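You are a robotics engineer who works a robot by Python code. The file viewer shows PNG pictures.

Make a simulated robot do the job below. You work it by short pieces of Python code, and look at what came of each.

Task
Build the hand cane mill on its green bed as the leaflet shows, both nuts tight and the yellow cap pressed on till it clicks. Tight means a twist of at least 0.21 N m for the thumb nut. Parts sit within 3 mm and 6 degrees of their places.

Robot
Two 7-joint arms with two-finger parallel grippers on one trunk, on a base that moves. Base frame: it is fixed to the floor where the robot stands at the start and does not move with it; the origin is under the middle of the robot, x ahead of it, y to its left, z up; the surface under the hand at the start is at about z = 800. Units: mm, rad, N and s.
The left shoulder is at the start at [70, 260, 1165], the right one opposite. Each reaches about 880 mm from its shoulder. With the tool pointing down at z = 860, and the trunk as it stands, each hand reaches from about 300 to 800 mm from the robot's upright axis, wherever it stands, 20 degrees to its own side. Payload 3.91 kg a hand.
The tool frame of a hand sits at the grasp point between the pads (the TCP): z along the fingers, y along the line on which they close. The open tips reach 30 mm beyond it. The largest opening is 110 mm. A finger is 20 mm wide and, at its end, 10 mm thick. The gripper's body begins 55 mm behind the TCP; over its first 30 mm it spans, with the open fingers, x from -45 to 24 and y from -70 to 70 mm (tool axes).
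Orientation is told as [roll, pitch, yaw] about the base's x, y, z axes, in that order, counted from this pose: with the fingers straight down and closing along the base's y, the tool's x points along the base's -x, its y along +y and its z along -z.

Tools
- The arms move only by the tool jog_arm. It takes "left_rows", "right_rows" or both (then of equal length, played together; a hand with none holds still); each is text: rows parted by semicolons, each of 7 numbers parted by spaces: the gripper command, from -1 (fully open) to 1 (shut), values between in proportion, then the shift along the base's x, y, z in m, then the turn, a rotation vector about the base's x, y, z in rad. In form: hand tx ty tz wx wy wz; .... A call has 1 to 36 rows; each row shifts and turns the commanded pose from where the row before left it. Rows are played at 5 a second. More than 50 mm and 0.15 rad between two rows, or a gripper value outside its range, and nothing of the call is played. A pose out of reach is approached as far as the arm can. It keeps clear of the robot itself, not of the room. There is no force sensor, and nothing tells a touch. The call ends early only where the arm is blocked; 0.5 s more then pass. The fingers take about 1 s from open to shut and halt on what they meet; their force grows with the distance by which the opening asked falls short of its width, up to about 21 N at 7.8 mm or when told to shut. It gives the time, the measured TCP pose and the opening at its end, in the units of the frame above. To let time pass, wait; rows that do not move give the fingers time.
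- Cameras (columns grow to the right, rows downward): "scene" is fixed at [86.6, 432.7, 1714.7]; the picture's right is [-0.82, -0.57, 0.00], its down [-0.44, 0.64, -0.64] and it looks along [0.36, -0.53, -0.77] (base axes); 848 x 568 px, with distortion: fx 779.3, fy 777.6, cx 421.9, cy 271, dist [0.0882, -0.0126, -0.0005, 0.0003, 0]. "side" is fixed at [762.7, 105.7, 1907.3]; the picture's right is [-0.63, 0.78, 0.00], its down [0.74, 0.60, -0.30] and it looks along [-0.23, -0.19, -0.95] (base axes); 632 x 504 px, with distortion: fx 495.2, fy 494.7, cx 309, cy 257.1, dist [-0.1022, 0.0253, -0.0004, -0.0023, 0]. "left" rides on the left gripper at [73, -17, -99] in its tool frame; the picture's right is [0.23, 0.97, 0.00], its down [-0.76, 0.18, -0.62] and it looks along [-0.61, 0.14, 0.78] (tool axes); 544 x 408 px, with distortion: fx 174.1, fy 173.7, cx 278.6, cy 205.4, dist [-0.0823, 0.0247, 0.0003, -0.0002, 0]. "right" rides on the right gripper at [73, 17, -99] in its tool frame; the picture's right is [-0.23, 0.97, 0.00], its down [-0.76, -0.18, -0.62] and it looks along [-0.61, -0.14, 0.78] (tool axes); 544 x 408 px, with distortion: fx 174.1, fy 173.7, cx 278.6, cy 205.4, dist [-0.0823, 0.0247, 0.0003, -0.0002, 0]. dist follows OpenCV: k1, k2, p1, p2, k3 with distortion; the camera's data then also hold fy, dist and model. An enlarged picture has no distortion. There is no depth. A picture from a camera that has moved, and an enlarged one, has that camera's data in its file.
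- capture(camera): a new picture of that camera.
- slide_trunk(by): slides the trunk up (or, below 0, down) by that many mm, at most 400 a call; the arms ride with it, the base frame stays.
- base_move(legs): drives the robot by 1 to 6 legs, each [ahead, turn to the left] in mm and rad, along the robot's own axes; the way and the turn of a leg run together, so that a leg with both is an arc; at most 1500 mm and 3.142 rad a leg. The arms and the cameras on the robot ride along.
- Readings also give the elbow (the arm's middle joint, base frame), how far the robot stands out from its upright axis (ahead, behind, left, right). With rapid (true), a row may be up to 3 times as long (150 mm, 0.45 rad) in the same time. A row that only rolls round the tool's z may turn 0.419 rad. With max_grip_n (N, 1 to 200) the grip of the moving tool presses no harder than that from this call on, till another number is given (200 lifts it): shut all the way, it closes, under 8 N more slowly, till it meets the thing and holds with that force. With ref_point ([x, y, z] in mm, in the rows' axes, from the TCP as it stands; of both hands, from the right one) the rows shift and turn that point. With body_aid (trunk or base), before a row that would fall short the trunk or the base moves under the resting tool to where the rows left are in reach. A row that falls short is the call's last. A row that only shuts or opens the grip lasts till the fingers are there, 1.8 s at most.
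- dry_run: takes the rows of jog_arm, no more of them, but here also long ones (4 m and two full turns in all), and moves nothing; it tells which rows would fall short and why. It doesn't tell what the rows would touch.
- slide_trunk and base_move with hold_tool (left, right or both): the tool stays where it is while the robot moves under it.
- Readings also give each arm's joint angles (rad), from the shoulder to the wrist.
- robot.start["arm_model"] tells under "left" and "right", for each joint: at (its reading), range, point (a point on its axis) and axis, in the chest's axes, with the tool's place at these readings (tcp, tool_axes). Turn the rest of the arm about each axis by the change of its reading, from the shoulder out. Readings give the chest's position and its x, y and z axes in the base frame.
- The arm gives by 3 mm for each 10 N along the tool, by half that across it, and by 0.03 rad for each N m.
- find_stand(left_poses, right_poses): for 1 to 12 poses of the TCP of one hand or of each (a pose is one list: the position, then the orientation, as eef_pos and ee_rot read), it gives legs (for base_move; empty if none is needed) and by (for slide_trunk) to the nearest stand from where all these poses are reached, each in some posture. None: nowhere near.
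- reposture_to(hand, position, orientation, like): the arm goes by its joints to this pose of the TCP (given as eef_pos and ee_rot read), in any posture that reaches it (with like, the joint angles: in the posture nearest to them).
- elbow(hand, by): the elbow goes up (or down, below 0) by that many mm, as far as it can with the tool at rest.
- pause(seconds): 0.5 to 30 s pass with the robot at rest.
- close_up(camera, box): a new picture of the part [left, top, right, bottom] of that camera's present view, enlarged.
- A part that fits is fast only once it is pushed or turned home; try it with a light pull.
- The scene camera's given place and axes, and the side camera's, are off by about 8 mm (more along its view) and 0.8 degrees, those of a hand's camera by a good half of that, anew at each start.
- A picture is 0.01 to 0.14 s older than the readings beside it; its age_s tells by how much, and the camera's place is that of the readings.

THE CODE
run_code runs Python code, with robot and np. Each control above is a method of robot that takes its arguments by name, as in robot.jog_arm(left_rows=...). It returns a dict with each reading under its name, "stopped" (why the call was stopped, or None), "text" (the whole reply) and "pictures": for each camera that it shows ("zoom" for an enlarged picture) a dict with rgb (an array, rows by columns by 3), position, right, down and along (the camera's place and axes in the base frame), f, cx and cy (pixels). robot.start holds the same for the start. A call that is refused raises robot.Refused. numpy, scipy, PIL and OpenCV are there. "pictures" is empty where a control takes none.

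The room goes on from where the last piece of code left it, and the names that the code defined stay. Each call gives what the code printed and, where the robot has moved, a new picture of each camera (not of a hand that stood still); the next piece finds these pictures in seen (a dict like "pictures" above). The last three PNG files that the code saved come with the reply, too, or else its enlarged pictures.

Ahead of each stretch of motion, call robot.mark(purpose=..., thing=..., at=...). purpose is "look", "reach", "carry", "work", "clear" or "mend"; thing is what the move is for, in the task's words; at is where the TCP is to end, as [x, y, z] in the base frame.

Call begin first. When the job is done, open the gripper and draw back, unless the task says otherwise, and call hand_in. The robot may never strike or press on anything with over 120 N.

Request:
begin()

```text
The code runs in /workdir/runs/start0.
clock: 0.0
left_eef_pos: [567.2, 281.9, 1118.4]
left_ee_rot: [0.0, 0.0, 0.001]
left_opening: 110.0
left_joint angles: [2.253, 0.457, -2.105, 1.456, -1.459, 0.618, 2.44]
left_elbow: [353.5, 403.8, 1375.1]
right_eef_pos: [358.8, -141.5, 1203.2]
right_ee_rot: [0.003, -0.003, -0.002]
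right_opening: 109.9
right_joint angles: [2.45, 0.422, -1.571, 2.107, -1.433, 0.869, -2.962]
right_elbow: [300.0, -387.6, 1441.8]
trunk travel left (down, up): [-675.0, 265.0]
robot x, y, heading: [-0.6, -1.9, -0.001]
stands out: [621.0, 284.0, 486.0, 446.0]
chest position: [0.9, -0.2, 1164.4]
chest axes: [[1.0, 0.0, -0.0002], [0.0, 1.0, 0.0], [0.0002, 0.0, 1.0]]
at 0 s; pictures: scene, right, left, side
```

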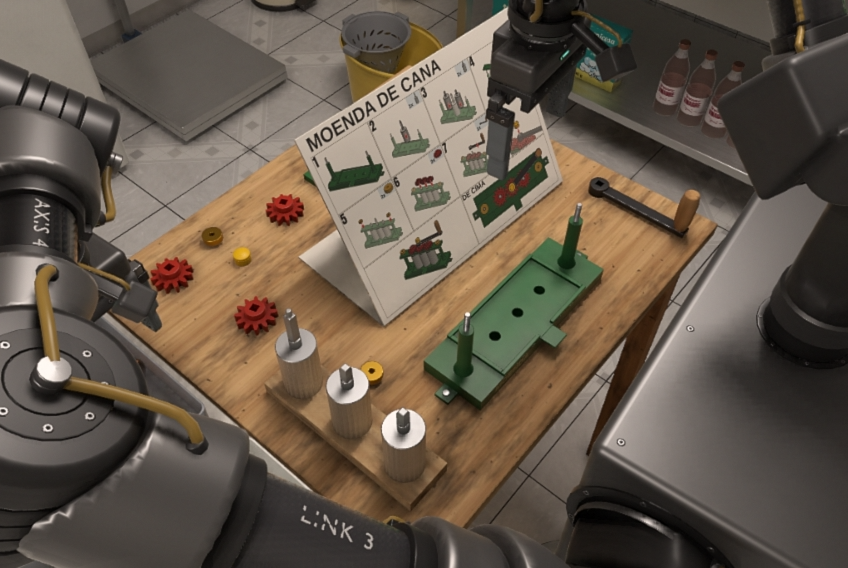

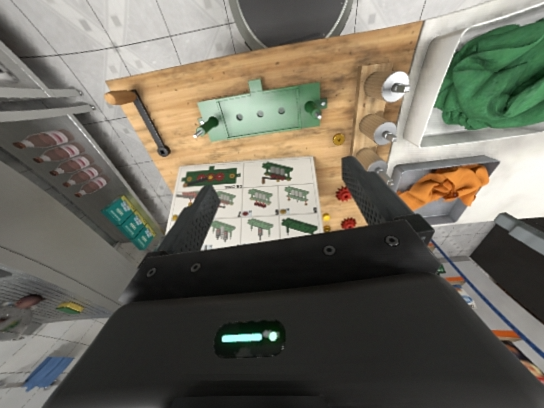

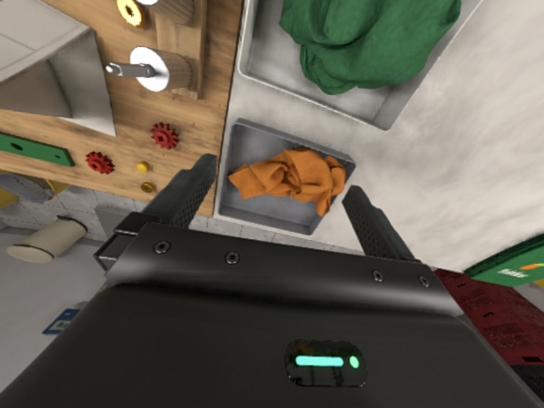

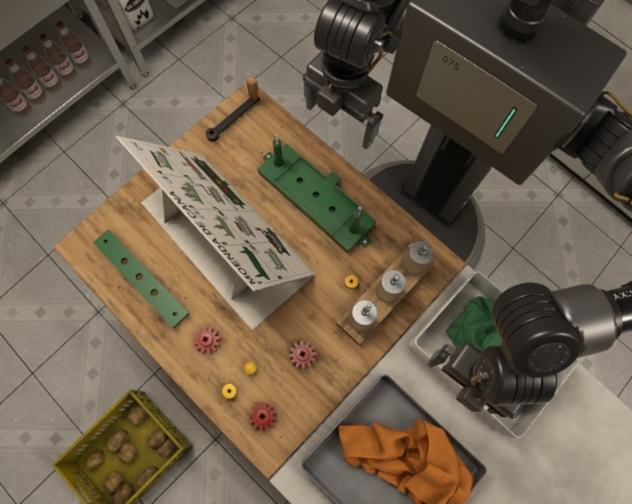

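```python
from PIL import Image
import cv2
print(robot.start.keys())
print(robot.start['arm_model'])
def cu(cam,box,name=None):
    r=robot.close_up(camera=cam,box=box)
    p=r['pictures']['zoom']
    if name: Image.fromarray(p['rgb']).save(name)
    return p
a=cu('scene',[290,10,580,330],'a.png')
print({k:(v if k!='rgb' else v.shape) for k,v in a.items()})
b=cu('scene',[300,90,450,210],'b.png')
c=cu('scene',[330,170,480,290],'c.png')
```

```text
dict_keys(['stopped', 'text', 'clock', 'left_eef_pos', 'left_ee_rot', 'left_opening', 'left_joint angles', 'left_elbow', 'right_eef_pos', 'right_ee_rot', 'right_opening', 'right_joint angles', 'right_elbow', 'trunk travel left (down, up)', 'robot x, y, heading', 'stands out', 'chest position', 'chest axes', 'pictures', 'arm_model'])
{'left': {'at': [2.2527, 0.45658, -2.10417, 1.45648, -1.45997, 0.61854, 2.43962], 'range': [[-1.15192, 2.96706], [-0.40143, 2.56563], [-2.56563, 2.56563], [0.03491, 2.51327], [-1.46608, 1.46608], [-2.00713, 2.00713], [-3.00197, 3.00197]], 'point': [[69.8, 187.7, 0.1], [69.8, 260.1, 0.1], [148.9, 310.1, 64.3], [352.6, 402.9, 209.4], [532.1, 252.7, 206.5], [566.5, 281.7, 143.3], [566.5, 281.7, 88.3]], 'axis': [[0.0, -1.0, 0.0], [-0.6304, 0.0, 0.7763], [-0.6968, -0.4408, -0.5658], [0.3688, 0.4565, -0.8097], [-0.6221, -0.5261, -0.5799], [-0.6457, 0.7636, -0.0002], [-0.0002, 0.0001, 1.0]], 'slides': [False, False, False, False, False, False, False], 'tcp': [566.5, 281.7, -46.7], 'tool_axes': [[-1.0, 0.0001, -0.0002], [0.0001, 1.0, -0.0001], [0.0002, -0.0001, -1.0]]}, 'right': {'at': [2.45009, 0.42289, -1.57097, 2.10749, -1.43204, 0.8697, -2.96252], 'range': [[-1.15192, 2.96706], [-0.40143, 2.56563], [-2.56563, 2.56563], [0.03491, 2.51327], [-1.46608, 1.46608], [-2.00713, 2.00713], [-3.00197, 3.00197]], 'point':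 [[69.8, -187.8, 0.1], [69.8, -260.2, 0.1], [135.8, -306.8, 79.8], [297.9, -387.2, 275.7], [300.8, -153.2, 279.1], [359.2, -142.5, 229.2], [359.3, -142.4, 174.2]], 'axis': [[0.0, -1.0, 0.0], [0.7704, 0.0, -0.6376], [0.5814, -0.4105, 0.7025], [-0.7703, 0.0001, 0.6376], [0.6335, 0.1134, 0.7654], [-0.1781, 0.984, 0.0016], [0.0016, 0.0019, -1.0]], 'slides': [False, False, False, False, False, False, False], 'tcp': [359.5, -142.2, 39.2], 'tool_axes': [[-1.0, 0.0, -0.0016], [0.0, 1.0, 0.0019], [0.0016, 0.0019, -1.0]]}}
{'position': array([  86.6,  432.7, 1714.7]), 'right': array([-0.8247, -0.5656,  0.    ]), 'down': array([-0.4359,  0.6356, -0.6372]), 'along': array([ 0.3604, -0.5255, -0.7707]), 'f': 1401.0, 'cx': 400.6, 'cy': 465.4, 'age_s': 0.027, 'rgb': (572, 848, 3)}
at 0 s; pictures: a.png, b.png, c.png
```

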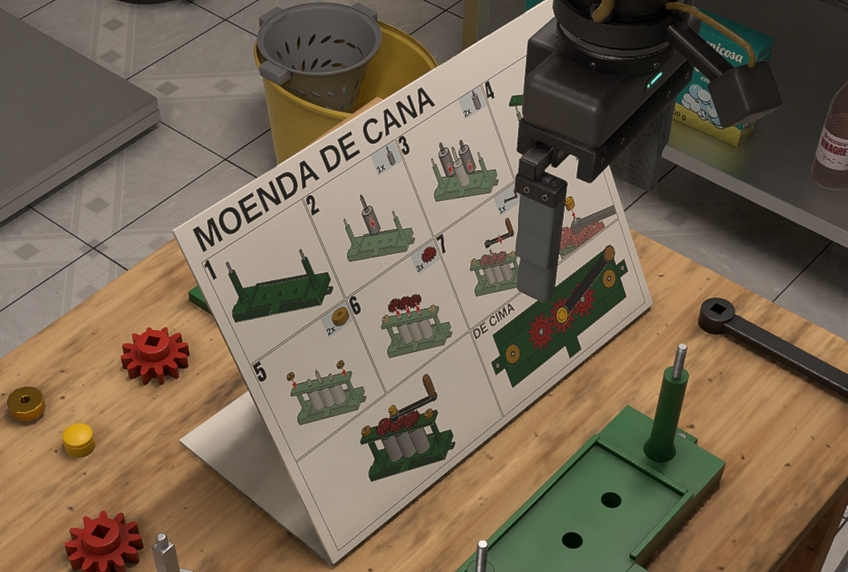

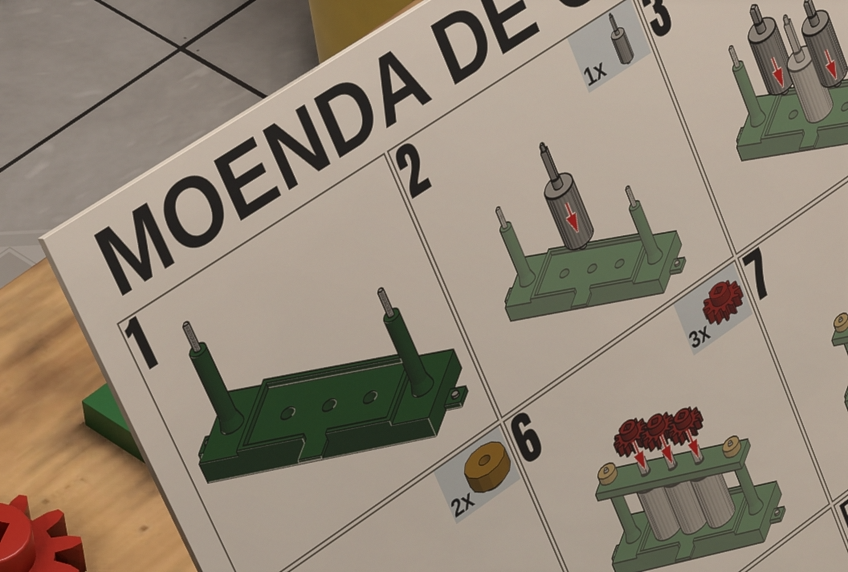

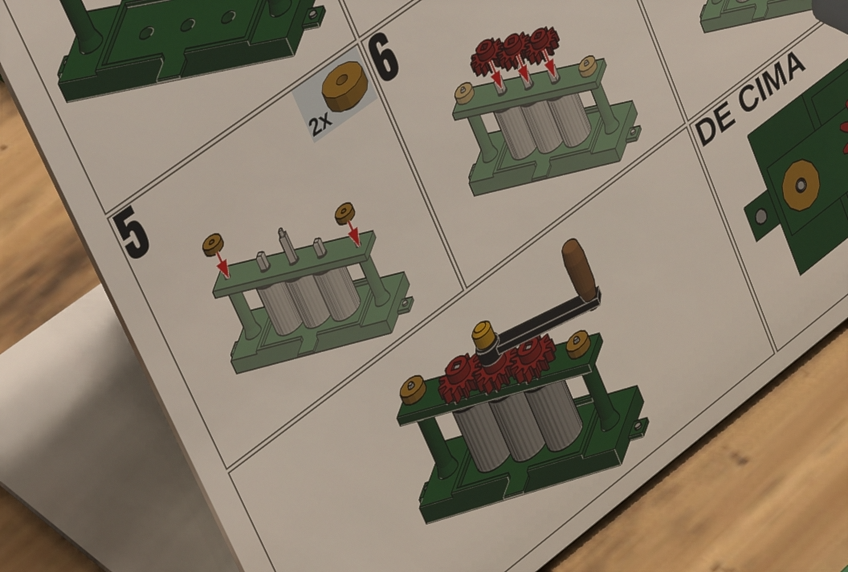

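```python
a=cu('right',[165,150,325,255],None)
Image.fromarray(a['rgb'][::-1,::-1]).save('a.png')
b=cu('scene',[450,110,570,240],'b.png')
c=cu('scene',[400,45,520,165],'c.png')
```

```text
at 0 s; pictures: a.png, b.png, c.png
```

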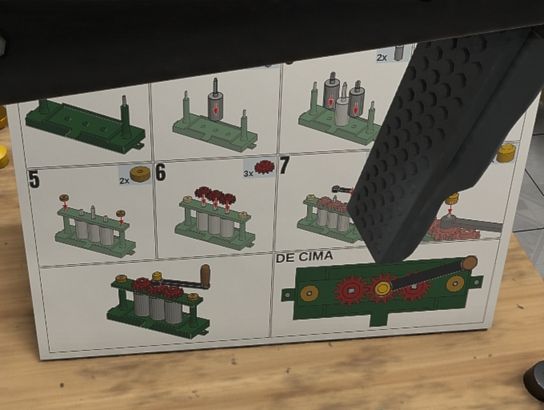

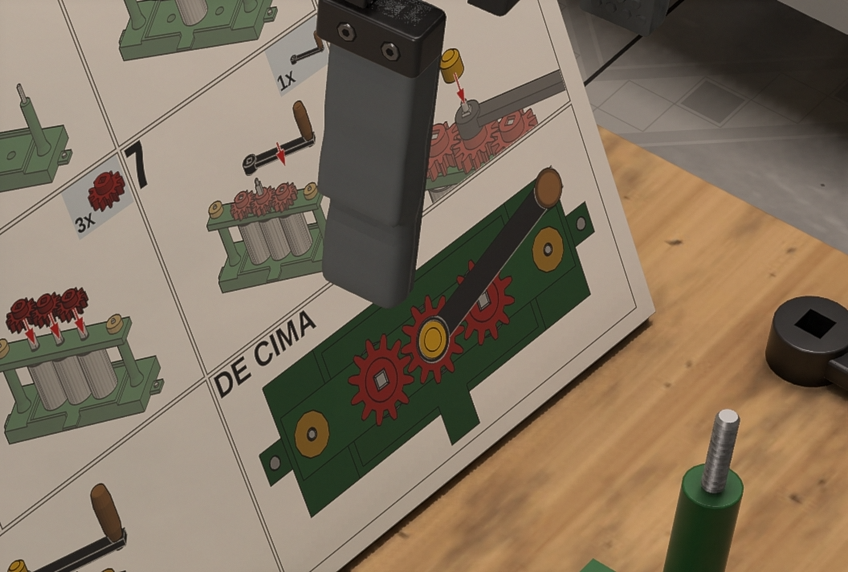

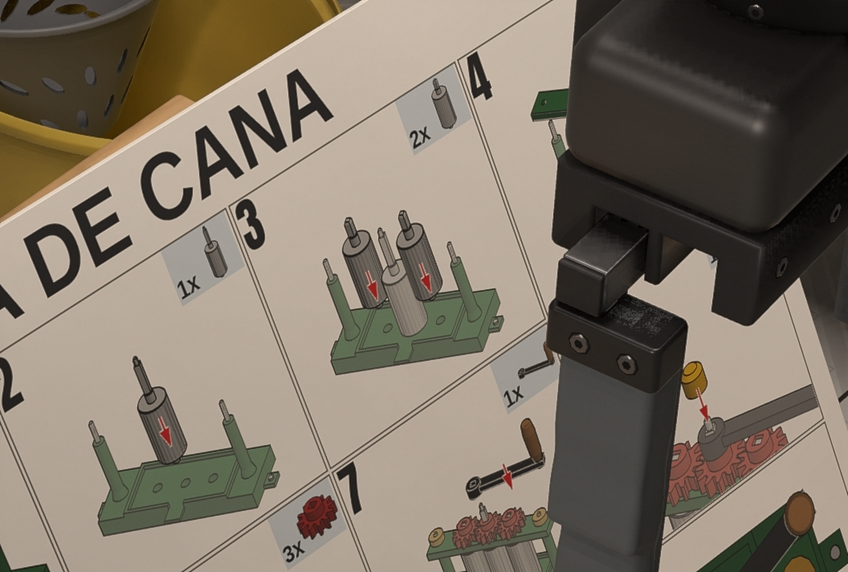

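```python
a=cu('scene',[255,295,455,505],'a.png')
b=cu('scene',[410,190,620,420],'b.png')
c=cu('scene',[140,180,320,340],'c.png')
```

```text
at 0 s; pictures: a.png, b.png, c.png
```

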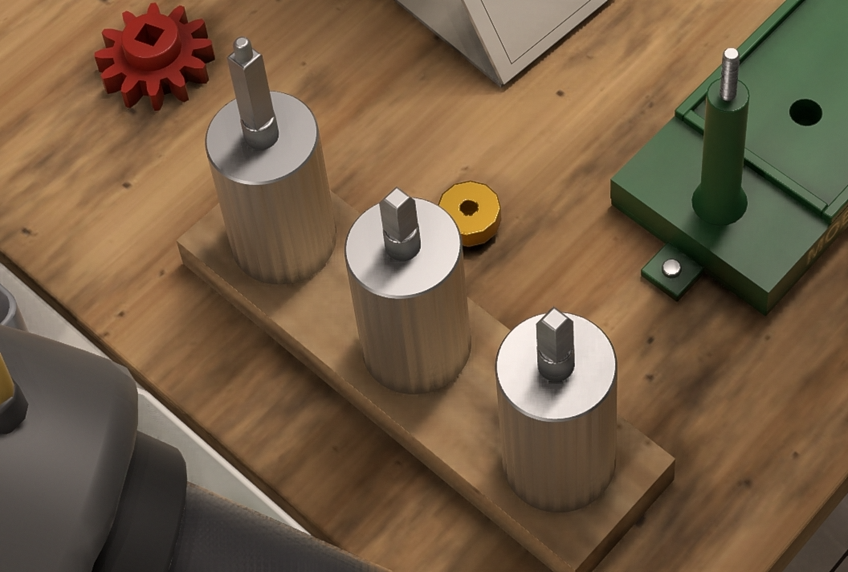

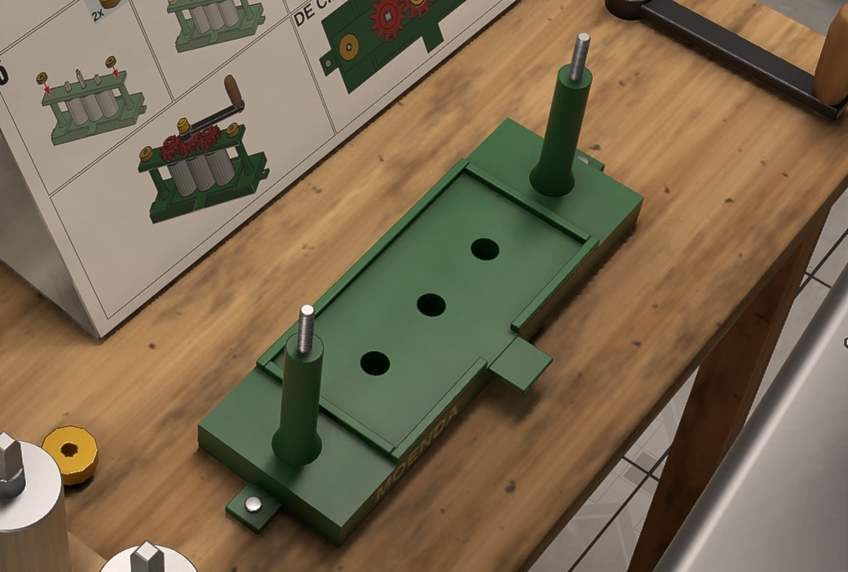

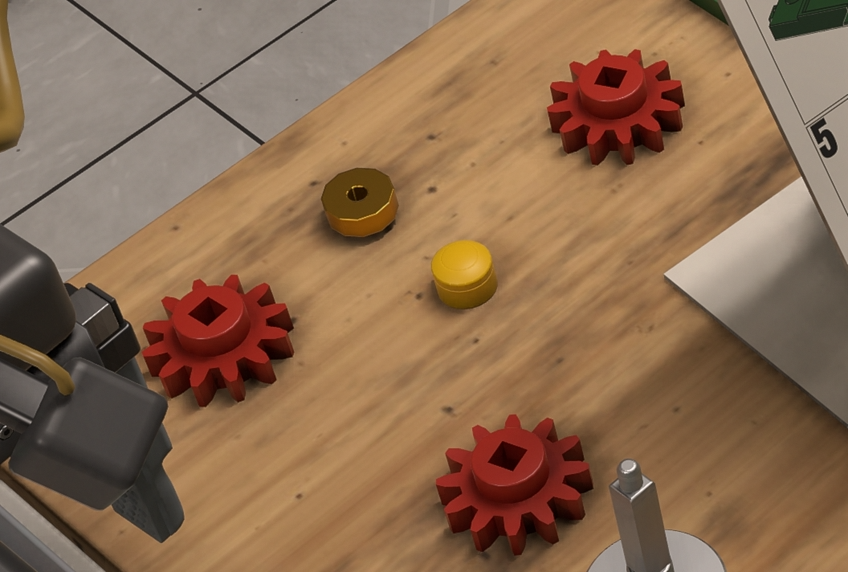

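```python
a=cu('side',[80,220,200,335],'a.png')
b=cu('side',[180,315,330,440],'b.png')
c=cu('side',[325,230,445,350],'c.png')
```

```text
at 0 s; pictures: a.png, b.png, c.png
```

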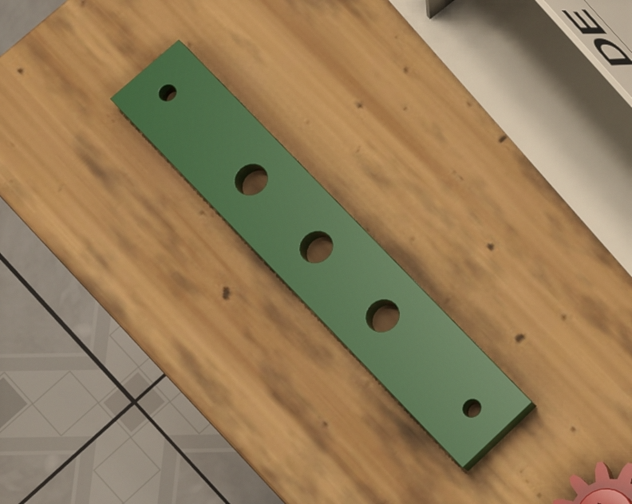

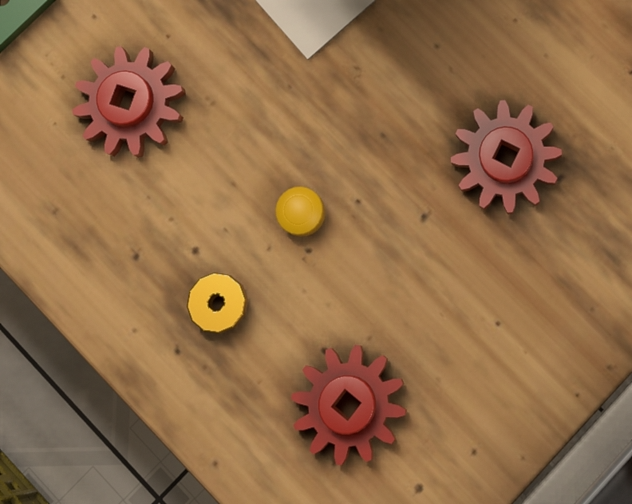

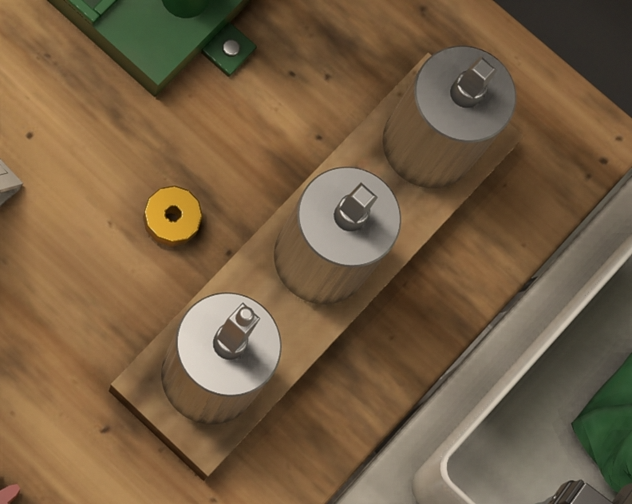

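```python
import pickle, os
from scipy.spatial.transform import Rotation as Rot
from scipy.optimize import least_squares
Z={}
state=dict(robot.start)
def zoom(name,cam,c,k=6,save=True):
    W,H={'scene':(848,568),'side':(632,504),'left':(544,408),'right':(544,408)}[cam]
    w,h=W/k,H/k
    x0=min(max(c[0]-w/2,0),W-w); y0=min(max(c[1]-h/2,0),H-h)
    r=robot.close_up(camera=cam,box=[int(round(x0)),int(round(y0)),int(round(x0+w)),int(round(y0+h))])
    p=dict(r['pictures']['zoom']); p['cam']=cam
    if cam in('left','right'):
        p['tcp']=np.array(state[cam+'_eef_pos']); p['rot']=np.array(state[cam+'_ee_rot'])
    Z[name]=p
    if save: Image.fromarray(p['rgb']).save(name+'.png')
    return p
p=zoom('s_bedL','scene',[470,355])
print(r.keys() if 'r' in dir() else '', {k:v for k,v in p.items() if k!='rgb'})
p=zoom('s_bedM','scene',[520,312])
p=zoom('s_bedR','scene',[572,243])
print({k:{kk:vv for kk,vv in v.items() if kk!='rgb'} for k,v in robot.start['pictures'].items()})
```

```text
{'position': array([  86.6,  432.7, 1714.7]), 'right': array([-0.8247, -0.5656,  0.    ]), 'down': array([-0.4359,  0.6356, -0.6372]), 'along': array([ 0.3604, -0.5255, -0.7707]), 'f': 4663.9, 'cx': 136.7, 'cy': -217.1, 'age_s': 0.027, 'cam': 'scene'}
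{'scene': {'position': array([  86.6,  432.7, 1714.7]), 'right': array([-0.8247, -0.5656,  0.    ]), 'down': array([-0.4359,  0.6356, -0.6372]), 'along': array([ 0.3604, -0.5255, -0.7707]), 'f': 779.3, 'cx': 421.9, 'cy': 271.0, 'fy': 777.6, 'dist': array([ 0.0882, -0.0126, -0.0005,  0.0003,  0.    ]), 'model': 'radial', 'age_s': 0.027}, 'right': {'position': array([ 286.8, -125. , 1302.6]), 'right': array([0.228 , 0.9736, 0.0013]), 'down': array([ 0.7609, -0.1789,  0.6238]), 'along': array([ 0.6076, -0.1412, -0.7816]), 'f': 174.1, 'cx': 278.6, 'cy': 205.4, 'fy': 173.7, 'dist': array([-0.0823,  0.0247,  0.0003, -0.0002,  0.    ]), 'model': 'radial', 'age_s': 0.038}, 'left': {'position': array([ 494.4,  263.4, 1216.3]), 'right': array([-2.265e-01,  9.740e-01, -4.000e-04]), 'down': array([0.7618, 0.1775, 0.623 ]), 'along': array([ 0.6069,  0.1409, -0.7823]), 'f': 174.1, 'cx': 278.6, 'cy': 205.4, 'fy': 173.7, 'dist': array([-0.0823,  0.0247,  0.0003, -0.0002,  0.    ]), 'model': 'radial', 'age_s': 0.019}, 'side': {'position': array([ 762.7,  105.7, 1907.3]), 'right': array([-0.6273,  0.7788,  0.    ]), 'down': array([ 0.7434,  0.5989, -0.2978]), 'along': array([-0.2319, -0.1868, -0.9546]), 'f': 495.2, 'cx': 309.0, 'cy': 257.1, 'fy': 494.7, 'dist': array([-0.1022,  0.0253, -0.0004, -0.0023,  0.    ]), 'model': 'radial', 'age_s': 0.021}}
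at 0 s; pictures: s_bedL.png, s_bedM.png, s_bedR.png
```

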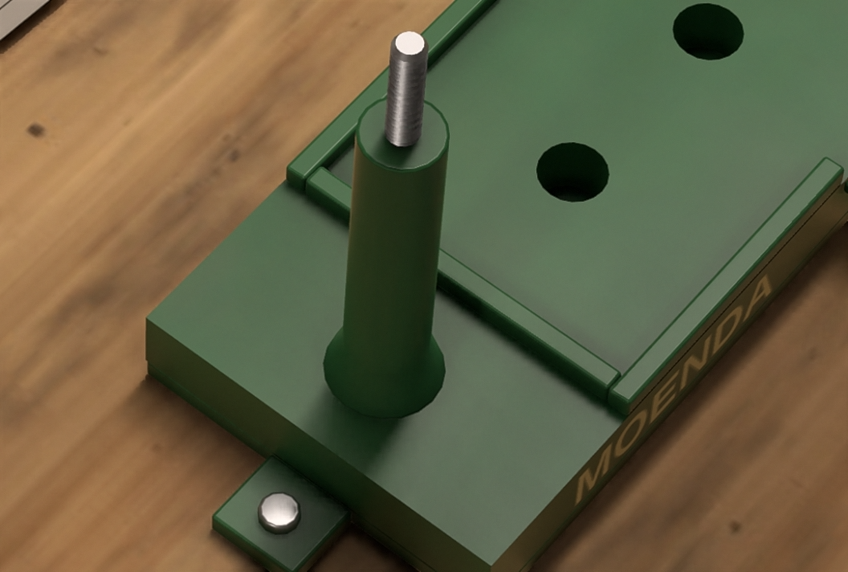

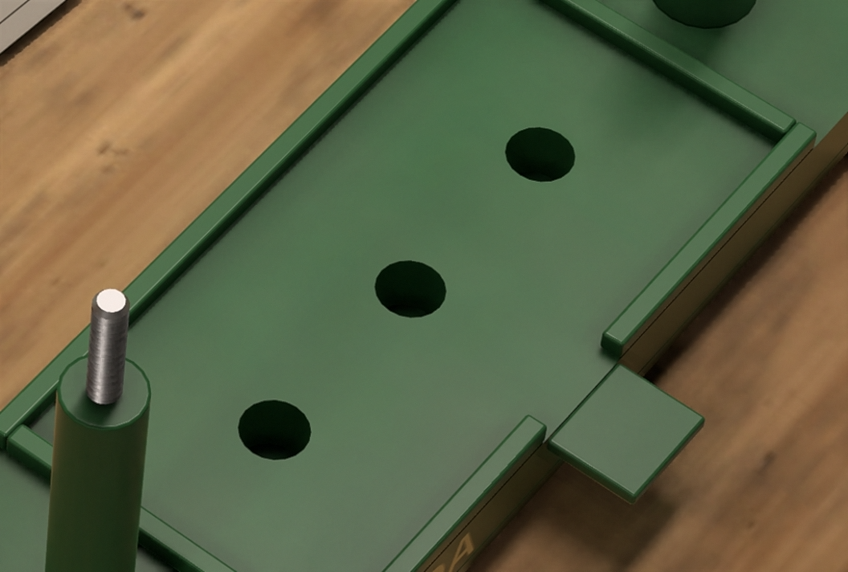

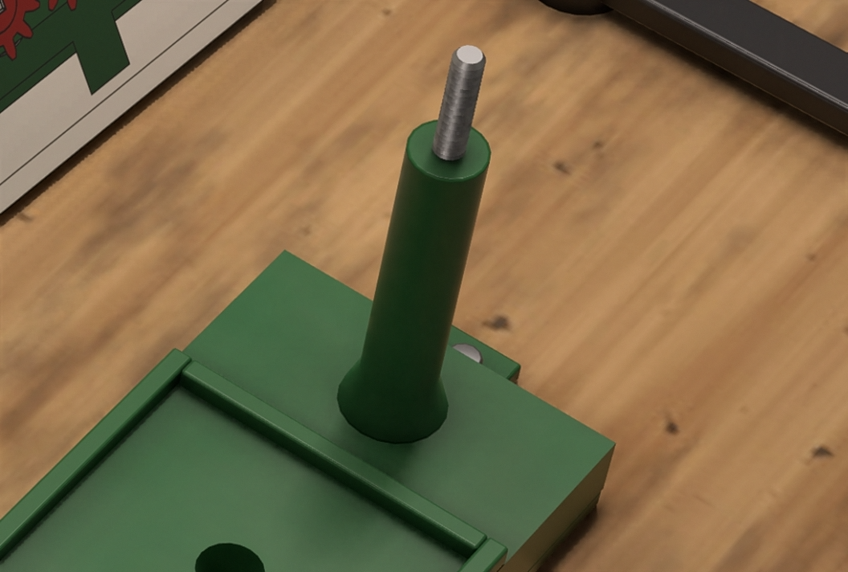

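```python
p=zoom('d_bedL','side',[345,215])
p=zoom('d_bedR','side',[292,170])
p=zoom('d_crank','side',[235,110])
```

```text
at 0 s; pictures: d_bedL.png, d_bedR.png, d_crank.png
```

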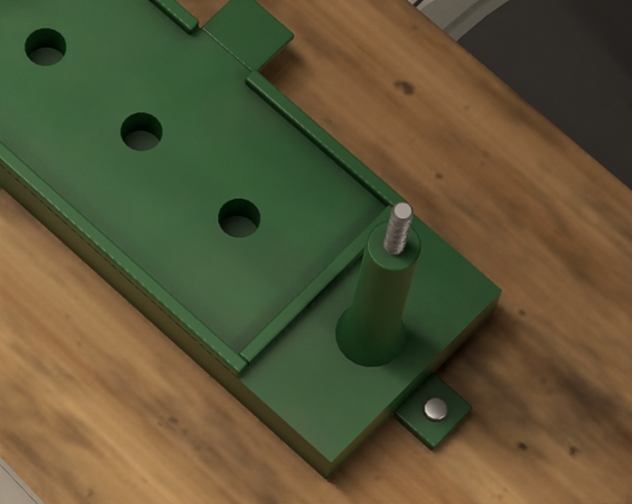

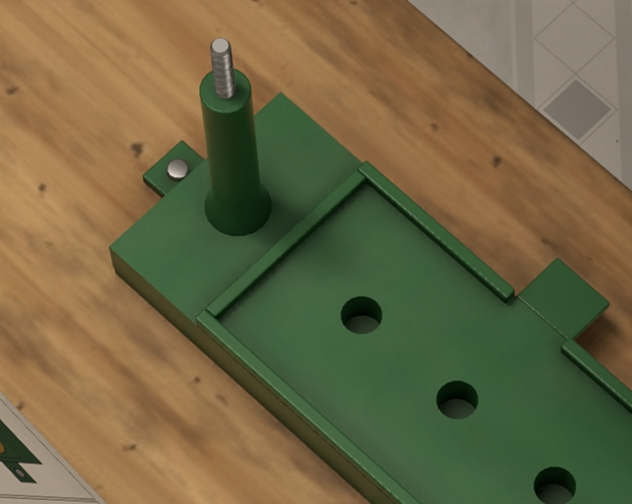

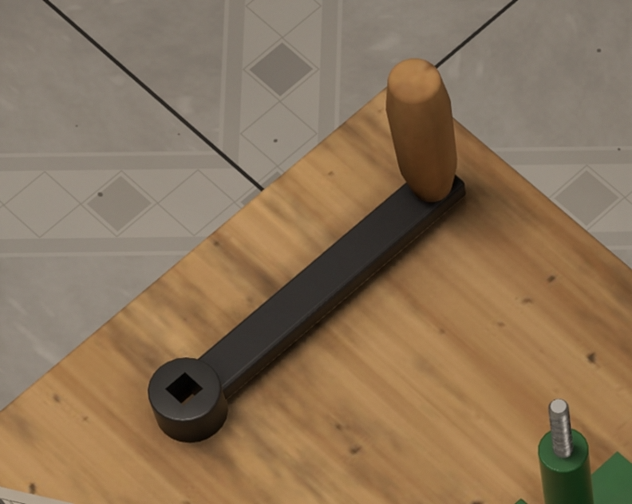

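```python
p=zoom('s_rol1','scene',[320,352])
p=zoom('s_rol2','scene',[385,420])
p=zoom('s_crank','scene',[645,205])
```

```text
at 0 s; pictures: s_rol1.png, s_rol2.png, s_crank.png
```

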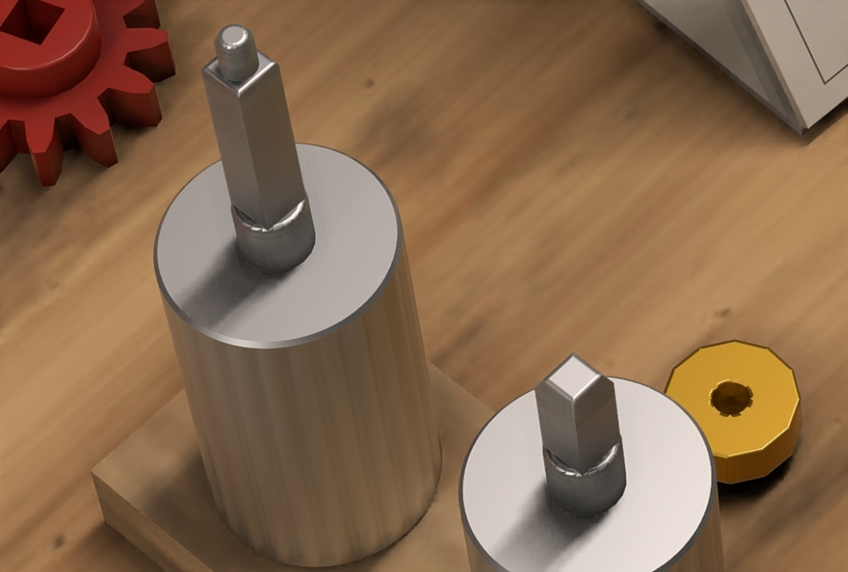

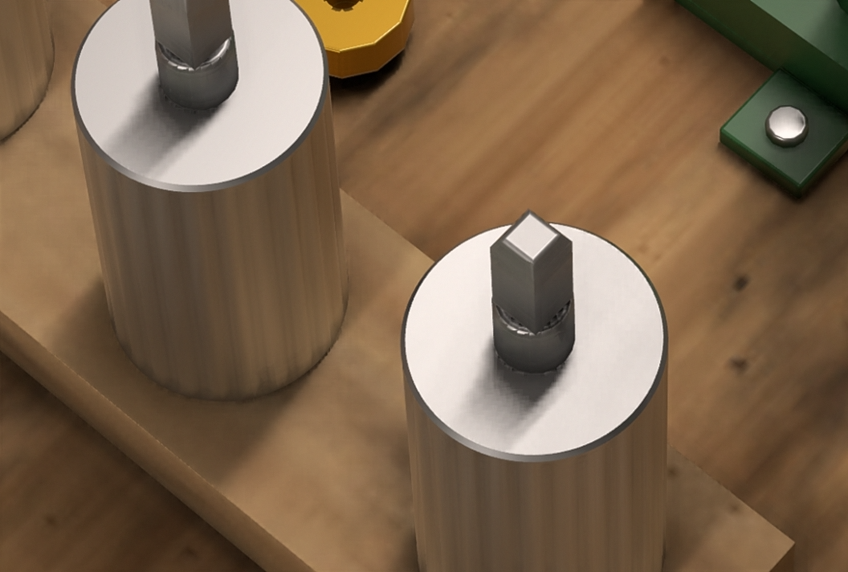

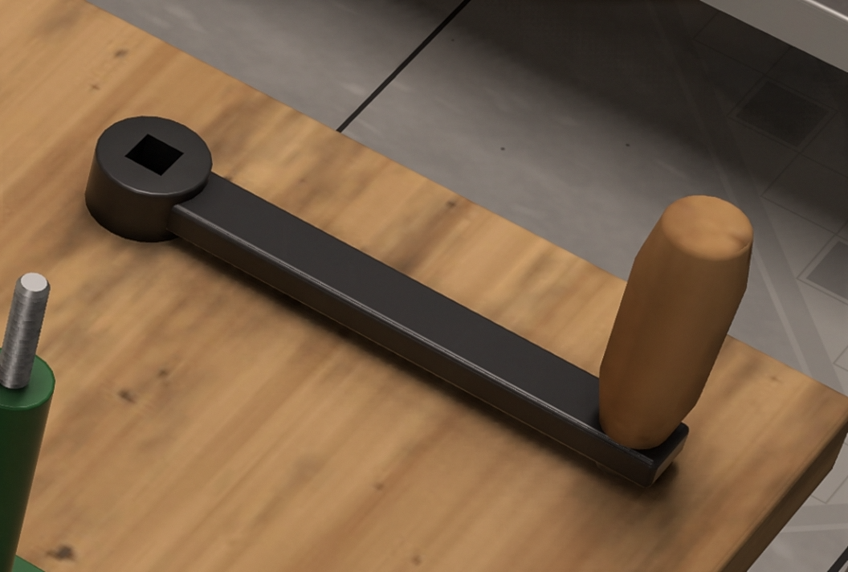

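```python
p=zoom('d_rol','side',[388,285])
p=zoom('d_g1','side',[235,378])
p=zoom('d_g2','side',[280,388])
```

```text
at 0 s; pictures: d_rol.png, d_g1.png, d_g2.png
```

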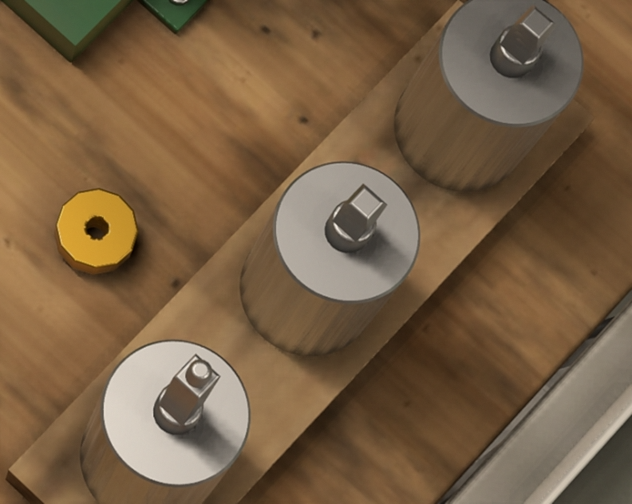

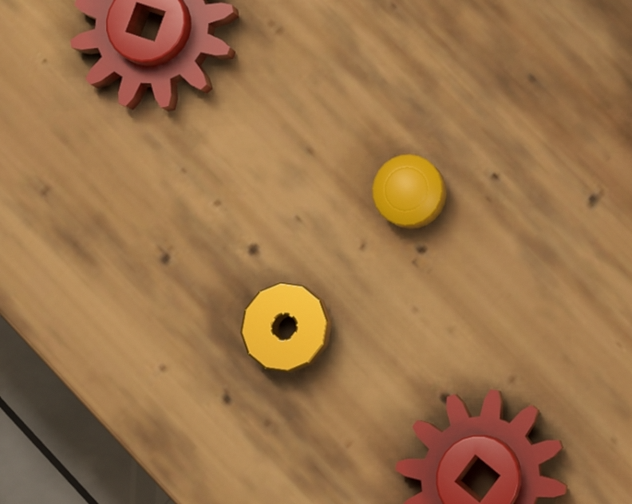

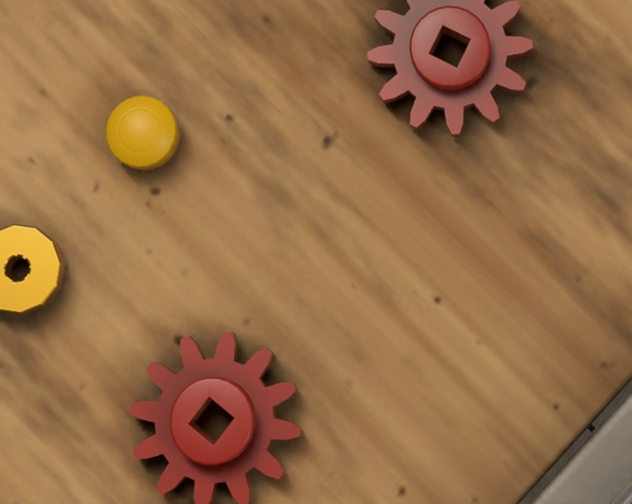

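```python
p=zoom('s_g1','scene',[250,228])
p=zoom('s_g2','scene',[213,292])
p=zoom('d_plate','side',[141,278],k=5)
```

```text
at 0 s; pictures: s_g1.png, s_g2.png, d_plate.png
```

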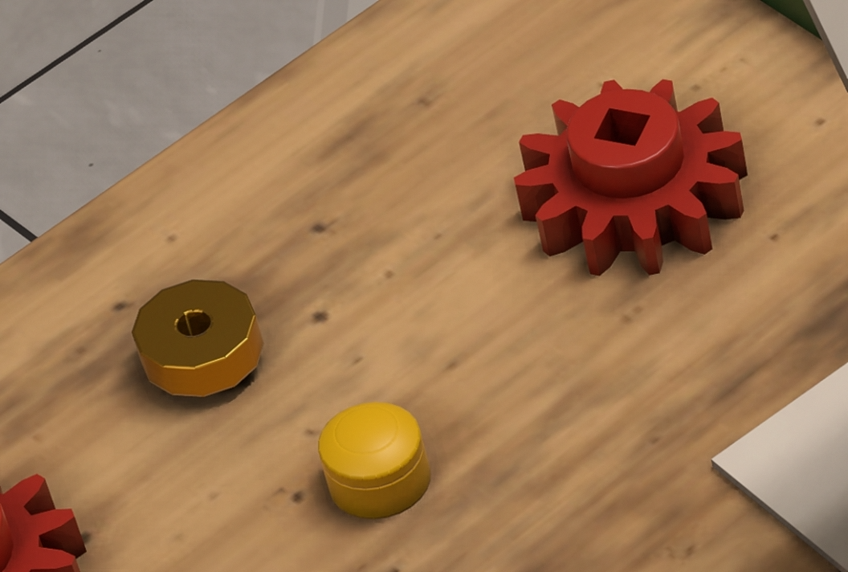

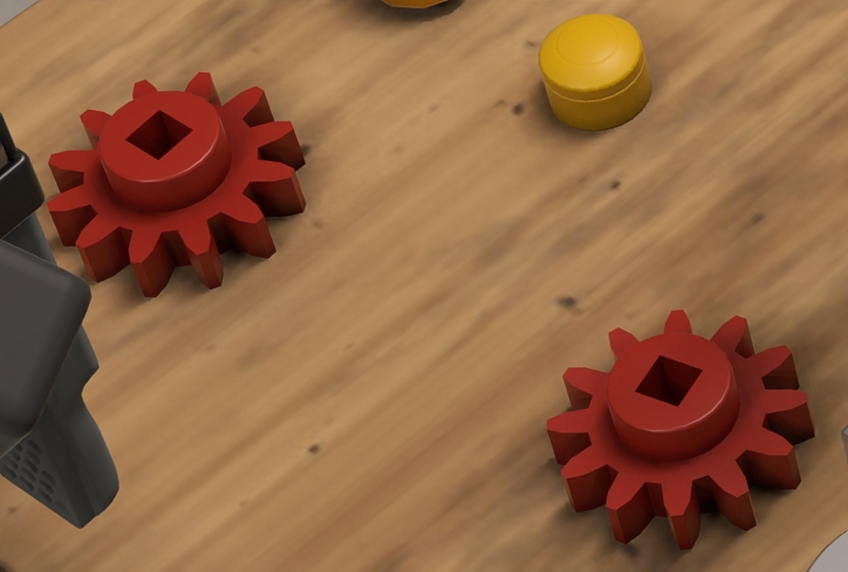

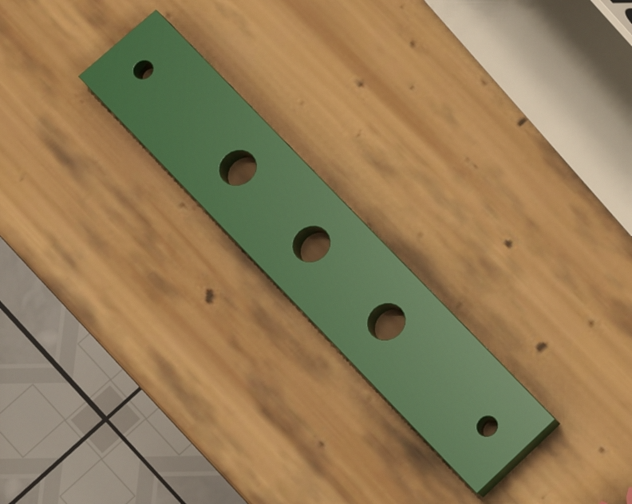

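```python
p=zoom('r0_bed','right',[262,110],k=3.6)
p=zoom('r0_rol','right',[365,130],k=3.6)
p=zoom('l0_rol','left',[135,70],k=3)
```

```text
at 0 s; pictures: r0_bed.png, r0_rol.png, l0_rol.png
```

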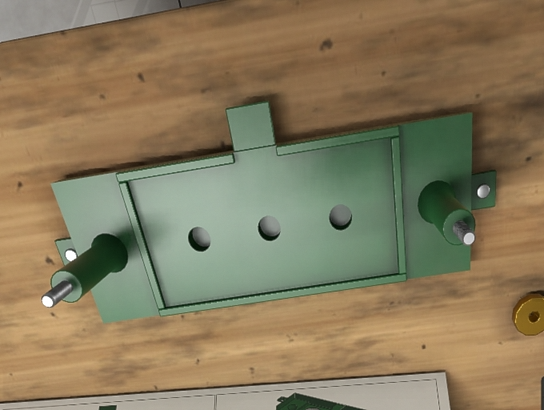

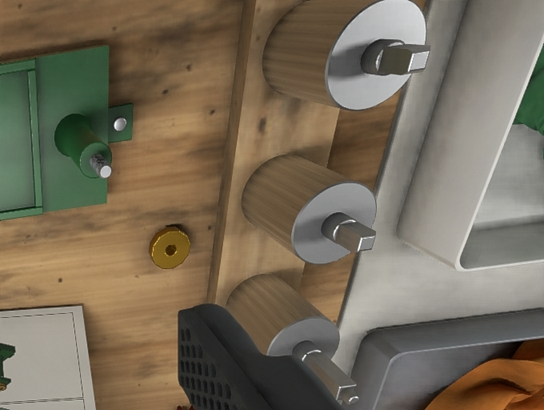

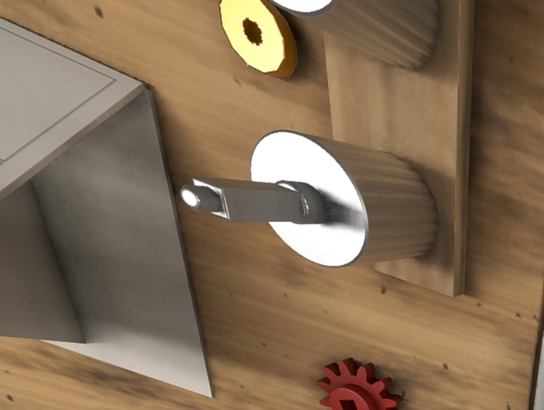

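```python
p=zoom('r0_crank','right',[160,125],k=3.6)
p=zoom('l0_g','left',[125,160],k=3.6)
p=zoom('l0_pl','left',[50,150],k=4)
```

```text
at 0 s; pictures: r0_crank.png, l0_g.png, l0_pl.png
```

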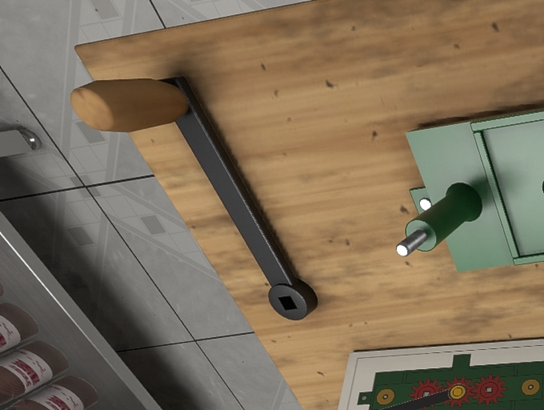

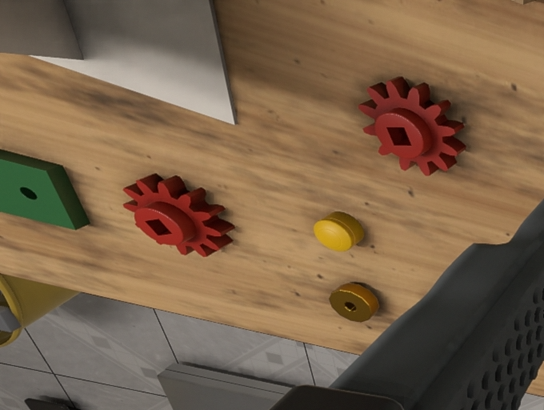

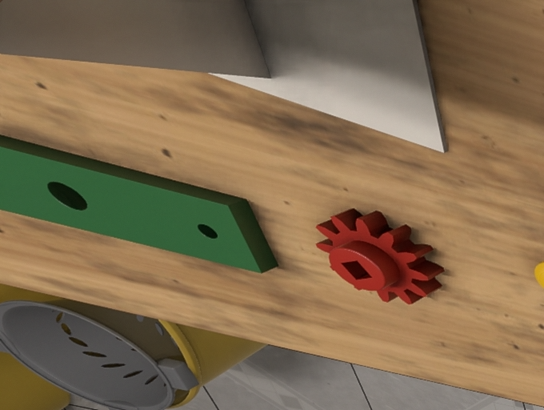

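```python
OBS=[]
def ob(img,**k):
    for n,uv in k.items():
        OBS[:]=[o for o in OBS if not(o[0]==img and o[1]==n)]
        OBS.append((img,n,np.array(uv,float)))
ob('s_bedL',studL=(409.5,43),hL=(572.7,172),hM=(708,31),boltL=(279.5,510),cBL=(146,319),cFL=(492,565))
ob('s_bedM',hR=(540,154),spL=(633,497),spR=(704,420))
ob('s_bedR',studR=(469.5,54.5),cBR=(285,250),cFR=(615,444))
ob('d_bedL',studL=(402.3,210.5),hL=(239.3,218),hM=(141.5,131.3),hR=(45.5,46.5),boltL=(436,408.5),cBL=(332,460),cFL=(501,291),spL=(293,35))
ob('d_bedR',studR=(220.3,45.5),cBR=(110,248),cFR=(281,93),spR=(558,259),boltR=(177.5,168.5))
ob('r0_bed',studL=(468.5,239),studR=(47.7,301),hL=(340.5,217),hM=(269,228),hR=(199.5,239),boltL=(483.5,191),boltR=(70.5,255),cBL=(470,270),cFL=(472,112.5),cBR=(104,323),cFR=(51.5,183),spL=(269,101),spR=(226.5,108))
ob('s_rol1',R1=(232.5,37),R2=(573.5,377),N1=(731.5,398),R1b=(278,243.5))
ob('s_rol2',R3=(531,236),R3b=(535,339))
ob('d_rol',R1=(201.5,370),R2=(367.5,201.5),R3=(538.5,22.5),N1=(96.8,227.5),R1b=(176.5,412.5))
ob('r0_rol',R1=(352.5,399),R2=(367,243),R3=(420,61),N1=(171,250))
ob('l0_rol',R1=(189.5,197),N1=(252,31),R1b=(309,198.5),lfB=(212,397))
ob('s_crank',K=(154,154.3),Kh=(707,227))
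ob('d_crank',K=(184,387.5),Kh=(412.5,80))
ob('r0_crank',K=(287.5,303))
ob('s_g1',GA=(622,127),N2=(192.5,322.5),lfB=(712,460),sp1=(320,316.5),sp2=(318.5,228))
ob('s_g2',GB=(159.5,135),GC=(668.5,380.5),sp3=(568,302),sp4=(313.5,449))
ob('d_g1',GA=(145.5,21.5),N2=(284.5,326),sp1=(253.5,249))
ob('d_g2',GB=(212,420.5),GC=(450,46),sp3=(328,141),sp4=(437.5,299.5))
ob('l0_g',GA=(160,227.5),GC=(399,136),N2=(350,306),lfB=(235,124))
ob('l0_pl',P1=(207,231),P2=(67,195.5))
ob('d_plate',P1=(487,426),P2=(386.5,321.5),P3=(311.5,244),P4=(238,167.5),P5=(143.3,69.7))
R0=np.array([[-1,0,0],[0,1,0],[0,0,-1.]])
def toolR(rpy): return Rot.from_euler('xyz',rpy).as_matrix()@R0
CAMS=['scene','side','left','right']
CO={c:np.zeros(6) for c in CAMS}
PN={}
def campose(p,co=None,pn=None):
    co=CO[p['cam']] if co is None else co
    R=np.array([p['right'],p['down'],p['along']]).T
    u,s,vt=np.linalg.svd(R);R=u@vt
    c=p['position']+R@co[:3]; R=R@Rot.from_rotvec(co[3:]).as_matrix()
    if 'tcp' in p:
        if pn is None: pn=PN.get(posekey(p),np.zeros(6))
        D=Rot.from_rotvec(pn[3:]).as_matrix()
        c=p['tcp']+pn[:3]+D@(c-p['tcp']); R=D@R
    return c,R
def posekey(p): return (p['cam'],)+tuple(np.round(p['tcp'],1))+tuple(np.round(p['rot'],3))
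def proj(p,X,co=None,pn=None):
    if isinstance(p,str): p=Z[p]
    c,R=campose(p,co,pn); q=(np.asarray(X,float)-c)@R
    return np.stack([p['cx']+p['f']*q[...,0]/q[...,2],p['cy']+p['f']*q[...,1]/q[...,2]],-1)
def ray(p,uv):
    if isinstance(p,str): p=Z[p]
    c,R=campose(p); uv=np.asarray(uv,float)
    d=np.stack([(uv[...,0]-p['cx'])/p['f'],(uv[...,1]-p['cy'])/p['f'],np.ones(uv.shape[:-1])],-1)@R.T
    return c,d/np.linalg.norm(d,axis=-1,keepdims=True)
def onz(p,uv,z):
    c,d=ray(p,uv); return c+d*((z-c[2])/d[...,2])[...,None]
def tri(lst):
    A=np.zeros((3,3));b=np.zeros(3)
    for p,uv in lst:
        c,d=ray(p,uv);M=np.eye(3)-np.outer(d,d);A+=M;b+=M@c
    return np.linalg.solve(A,b)
PT={}
LEVEL=[['hL','hM','hR','cBL','cFL','cBR','cFR'],['studL','studR'],['GA','GB','GC'],['N1','N2'],['R2','R3'],['sp1','sp3','sp4'],['boltL','boltR']]
EXTRA=[]
def BA(verbose=True):
    names=sorted({o[1] for o in OBS if len({(posekey(Z[q[0]]) if 'tcp' in Z[q[0]] else Z[q[0]]['cam']) for q in OBS if q[1]==o[1]})>=2})
    oo=[o for o in OBS if o[1] in names]
    keys=sorted({posekey(Z[o[0]]) for o in oo if 'tcp' in Z[o[0]]})
    X0=[tri([(o[0],o[2]) for o in oo if o[1]==n]) for n in names]
    x0=np.concatenate([CO[c] for c in CAMS]+[np.zeros(6*len(keys))]+X0)
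    nk=24+6*len(keys)
    imgs=sorted({o[0] for o in oo})
    idx={i:[names.index(o[1]) for o in oo if o[0]==i] for i in imgs}
    uvs={i:np.array([o[2] for o in oo if o[0]==i]) for i in imgs}
    def f(x,ret=False):
        co={c:x[6*i:6*i+6] for i,c in enumerate(CAMS)}
        pn={k:x[24+6*i:30+6*i] for i,k in enumerate(keys)}
        X=x[nk:].reshape(-1,3); r=[];rr={}
        for i in imgs:
            p=Z[i]; e=proj(p,X[idx[i]],co[p['cam']],pn[posekey(p)] if 'tcp' in p else None)-uvs[i]
            r.append(e.ravel()/0.8); rr[i]=e
        for c in CAMS:
            s=1 if c in('scene','side') else 0.55
            r.append(co[c]/(s*np.array([5,5,8,.009,.009,.009])))
        for k in keys: r.append(pn[k]/np.array([.4,.4,.4,.002,.002,.002]))
        P=dict(zip(names,X))
        for g in LEVEL:
            z=np.array([P[n][2] for n in g if n in P])
            if len(z)>1: r.append((z-z.mean())/0.2)
        for e in EXTRA: r.append(np.atleast_1d(e(P,co,pn)))
        if ret: return co,pn,P,rr
        return np.concatenate(r)
    s=least_squares(f,x0,loss='soft_l1',f_scale=2,x_scale='jac')
    co,pn,P,rr=f(s.x,True)
    CO.update({k:v.copy() for k,v in co.items()});PN.update(pn);PT.update(P)
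    cov=np.linalg.inv(s.jac.T@s.jac); sd=np.sqrt(np.diag(cov))[nk:].reshape(-1,3)
    if verbose:
        for c in CAMS: print(c,CO[c][:3].round(1),np.degrees(CO[c][3:]).round(2))
        for n,d in zip(names,sd): print(n,P[n].round(1),d.round(1))
    for i in imgs:
        for j,e in zip(idx[i],rr[i]):
            if np.linalg.norm(e)>2: print('res',i,names[j],e.round(1))
    print('cost',s.cost)
BA()
```

```text
scene [ -3.5  -0.8 -12.2] [ 0.03 -0.43 -0.72]
side [ 1.2 -2.9  2. ] [ 0.02  0.49 -0.06]
left [-3.   0.1  4.6] [ 0.13 -0.12 -0.01]
right [ 1.3 -1.2 -2.9] [ 0.18  0.19 -0.07]
GA [ 779.5 -157.8  825.1] [3.9 2.9 4.6]
GB [825.1  43.6 825.1] [4.1 2.5 4.6]
GC [670.3  26.9 825.1] [3.3 2.3 4.6]
K [ 385.9 -497.3  818.4] [3.2 4.7 4.7]
Kh [ 239.  -484.4  885.6] [3.3 4.5 4.3]
N1 [472.    9.6 815.6] [2.6 2.2 4.6]
N2 [829.9 -45.9 815.7] [4.2 2.7 4.7]
P1 [ 780.9 -253.   812.1] [4.  3.4 4.9]
P2 [ 774.2 -323.4  812.3] [4.1 3.8 4.9]
R1 [532.7  79.3 982.3] [2.6 2.1 3.7]
R1b [532.1  79.4 910.7] [2.6 2.1 4.1]
R2 [442.5  87.6 950.8] [2.4 2.1 3.9]
R3 [353.   95.9 950.9] [2.4 2.1 3.9]
boltL [372.1 -24.3 808.6] [2.5 2.3 4.7]
boltR [ 342.9 -346.7  808.5] [2.9 3.8 4.7]
cBL [420.5 -40.7 823.8] [2.6 2.3 4.6]
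cBR [ 393.6 -338.8  823.8] [2.9 3.7 4.6]
cFL [321.4 -32.1 823.8] [2.5 2.3 4.6]
cFR [ 294.4 -329.6  823.8] [2.9 3.6 4.6]
hL [ 362.4 -131.8  823.8] [2.6 2.6 4.6]
hM [ 357.6 -185.6  823.8] [2.7 2.8 4.6]
hR [ 352.7 -239.3  823.8] [2.7 3.1 4.6]
lfB [697.8 -96.4 801.9] [3.5 2.8 4.9]
sp1 [817.3 -75.6 799.5] [4.1 2.7 4.8]
sp3 [723.9  11.5 799.5] [3.6 2.4 4.8]
sp4 [742.5  79.6 799.5] [3.6 2.4 4.8]
spL [ 284.9 -164.2  823.3] [2.7 2.8 4.6]
spR [ 282.  -192.9  823.1] [2.7 2.9 4.6]
studL [369.2 -61.6 947.1] [2.5 2.3 3.9]
studR [ 346.5 -310.3  947.2] [2.8 3.4 3.9]
res l0_rol R1b [0.4 2.5]
cost 24.4654439657321
at 0 s; pictures: none, as the robot has not moved
```

```python
p=zoom('s_top','scene',[512,190],save=False)
p=zoom('s_lf','scene',[430,170],k=1.7)
p=zoom('d_lf','side',[215,230],k=2.3)
p=zoom('r_top','right',[210,178],k=6)
```

```text
at 0 s; pictures: s_lf.png, d_lf.png, r_top.png
```

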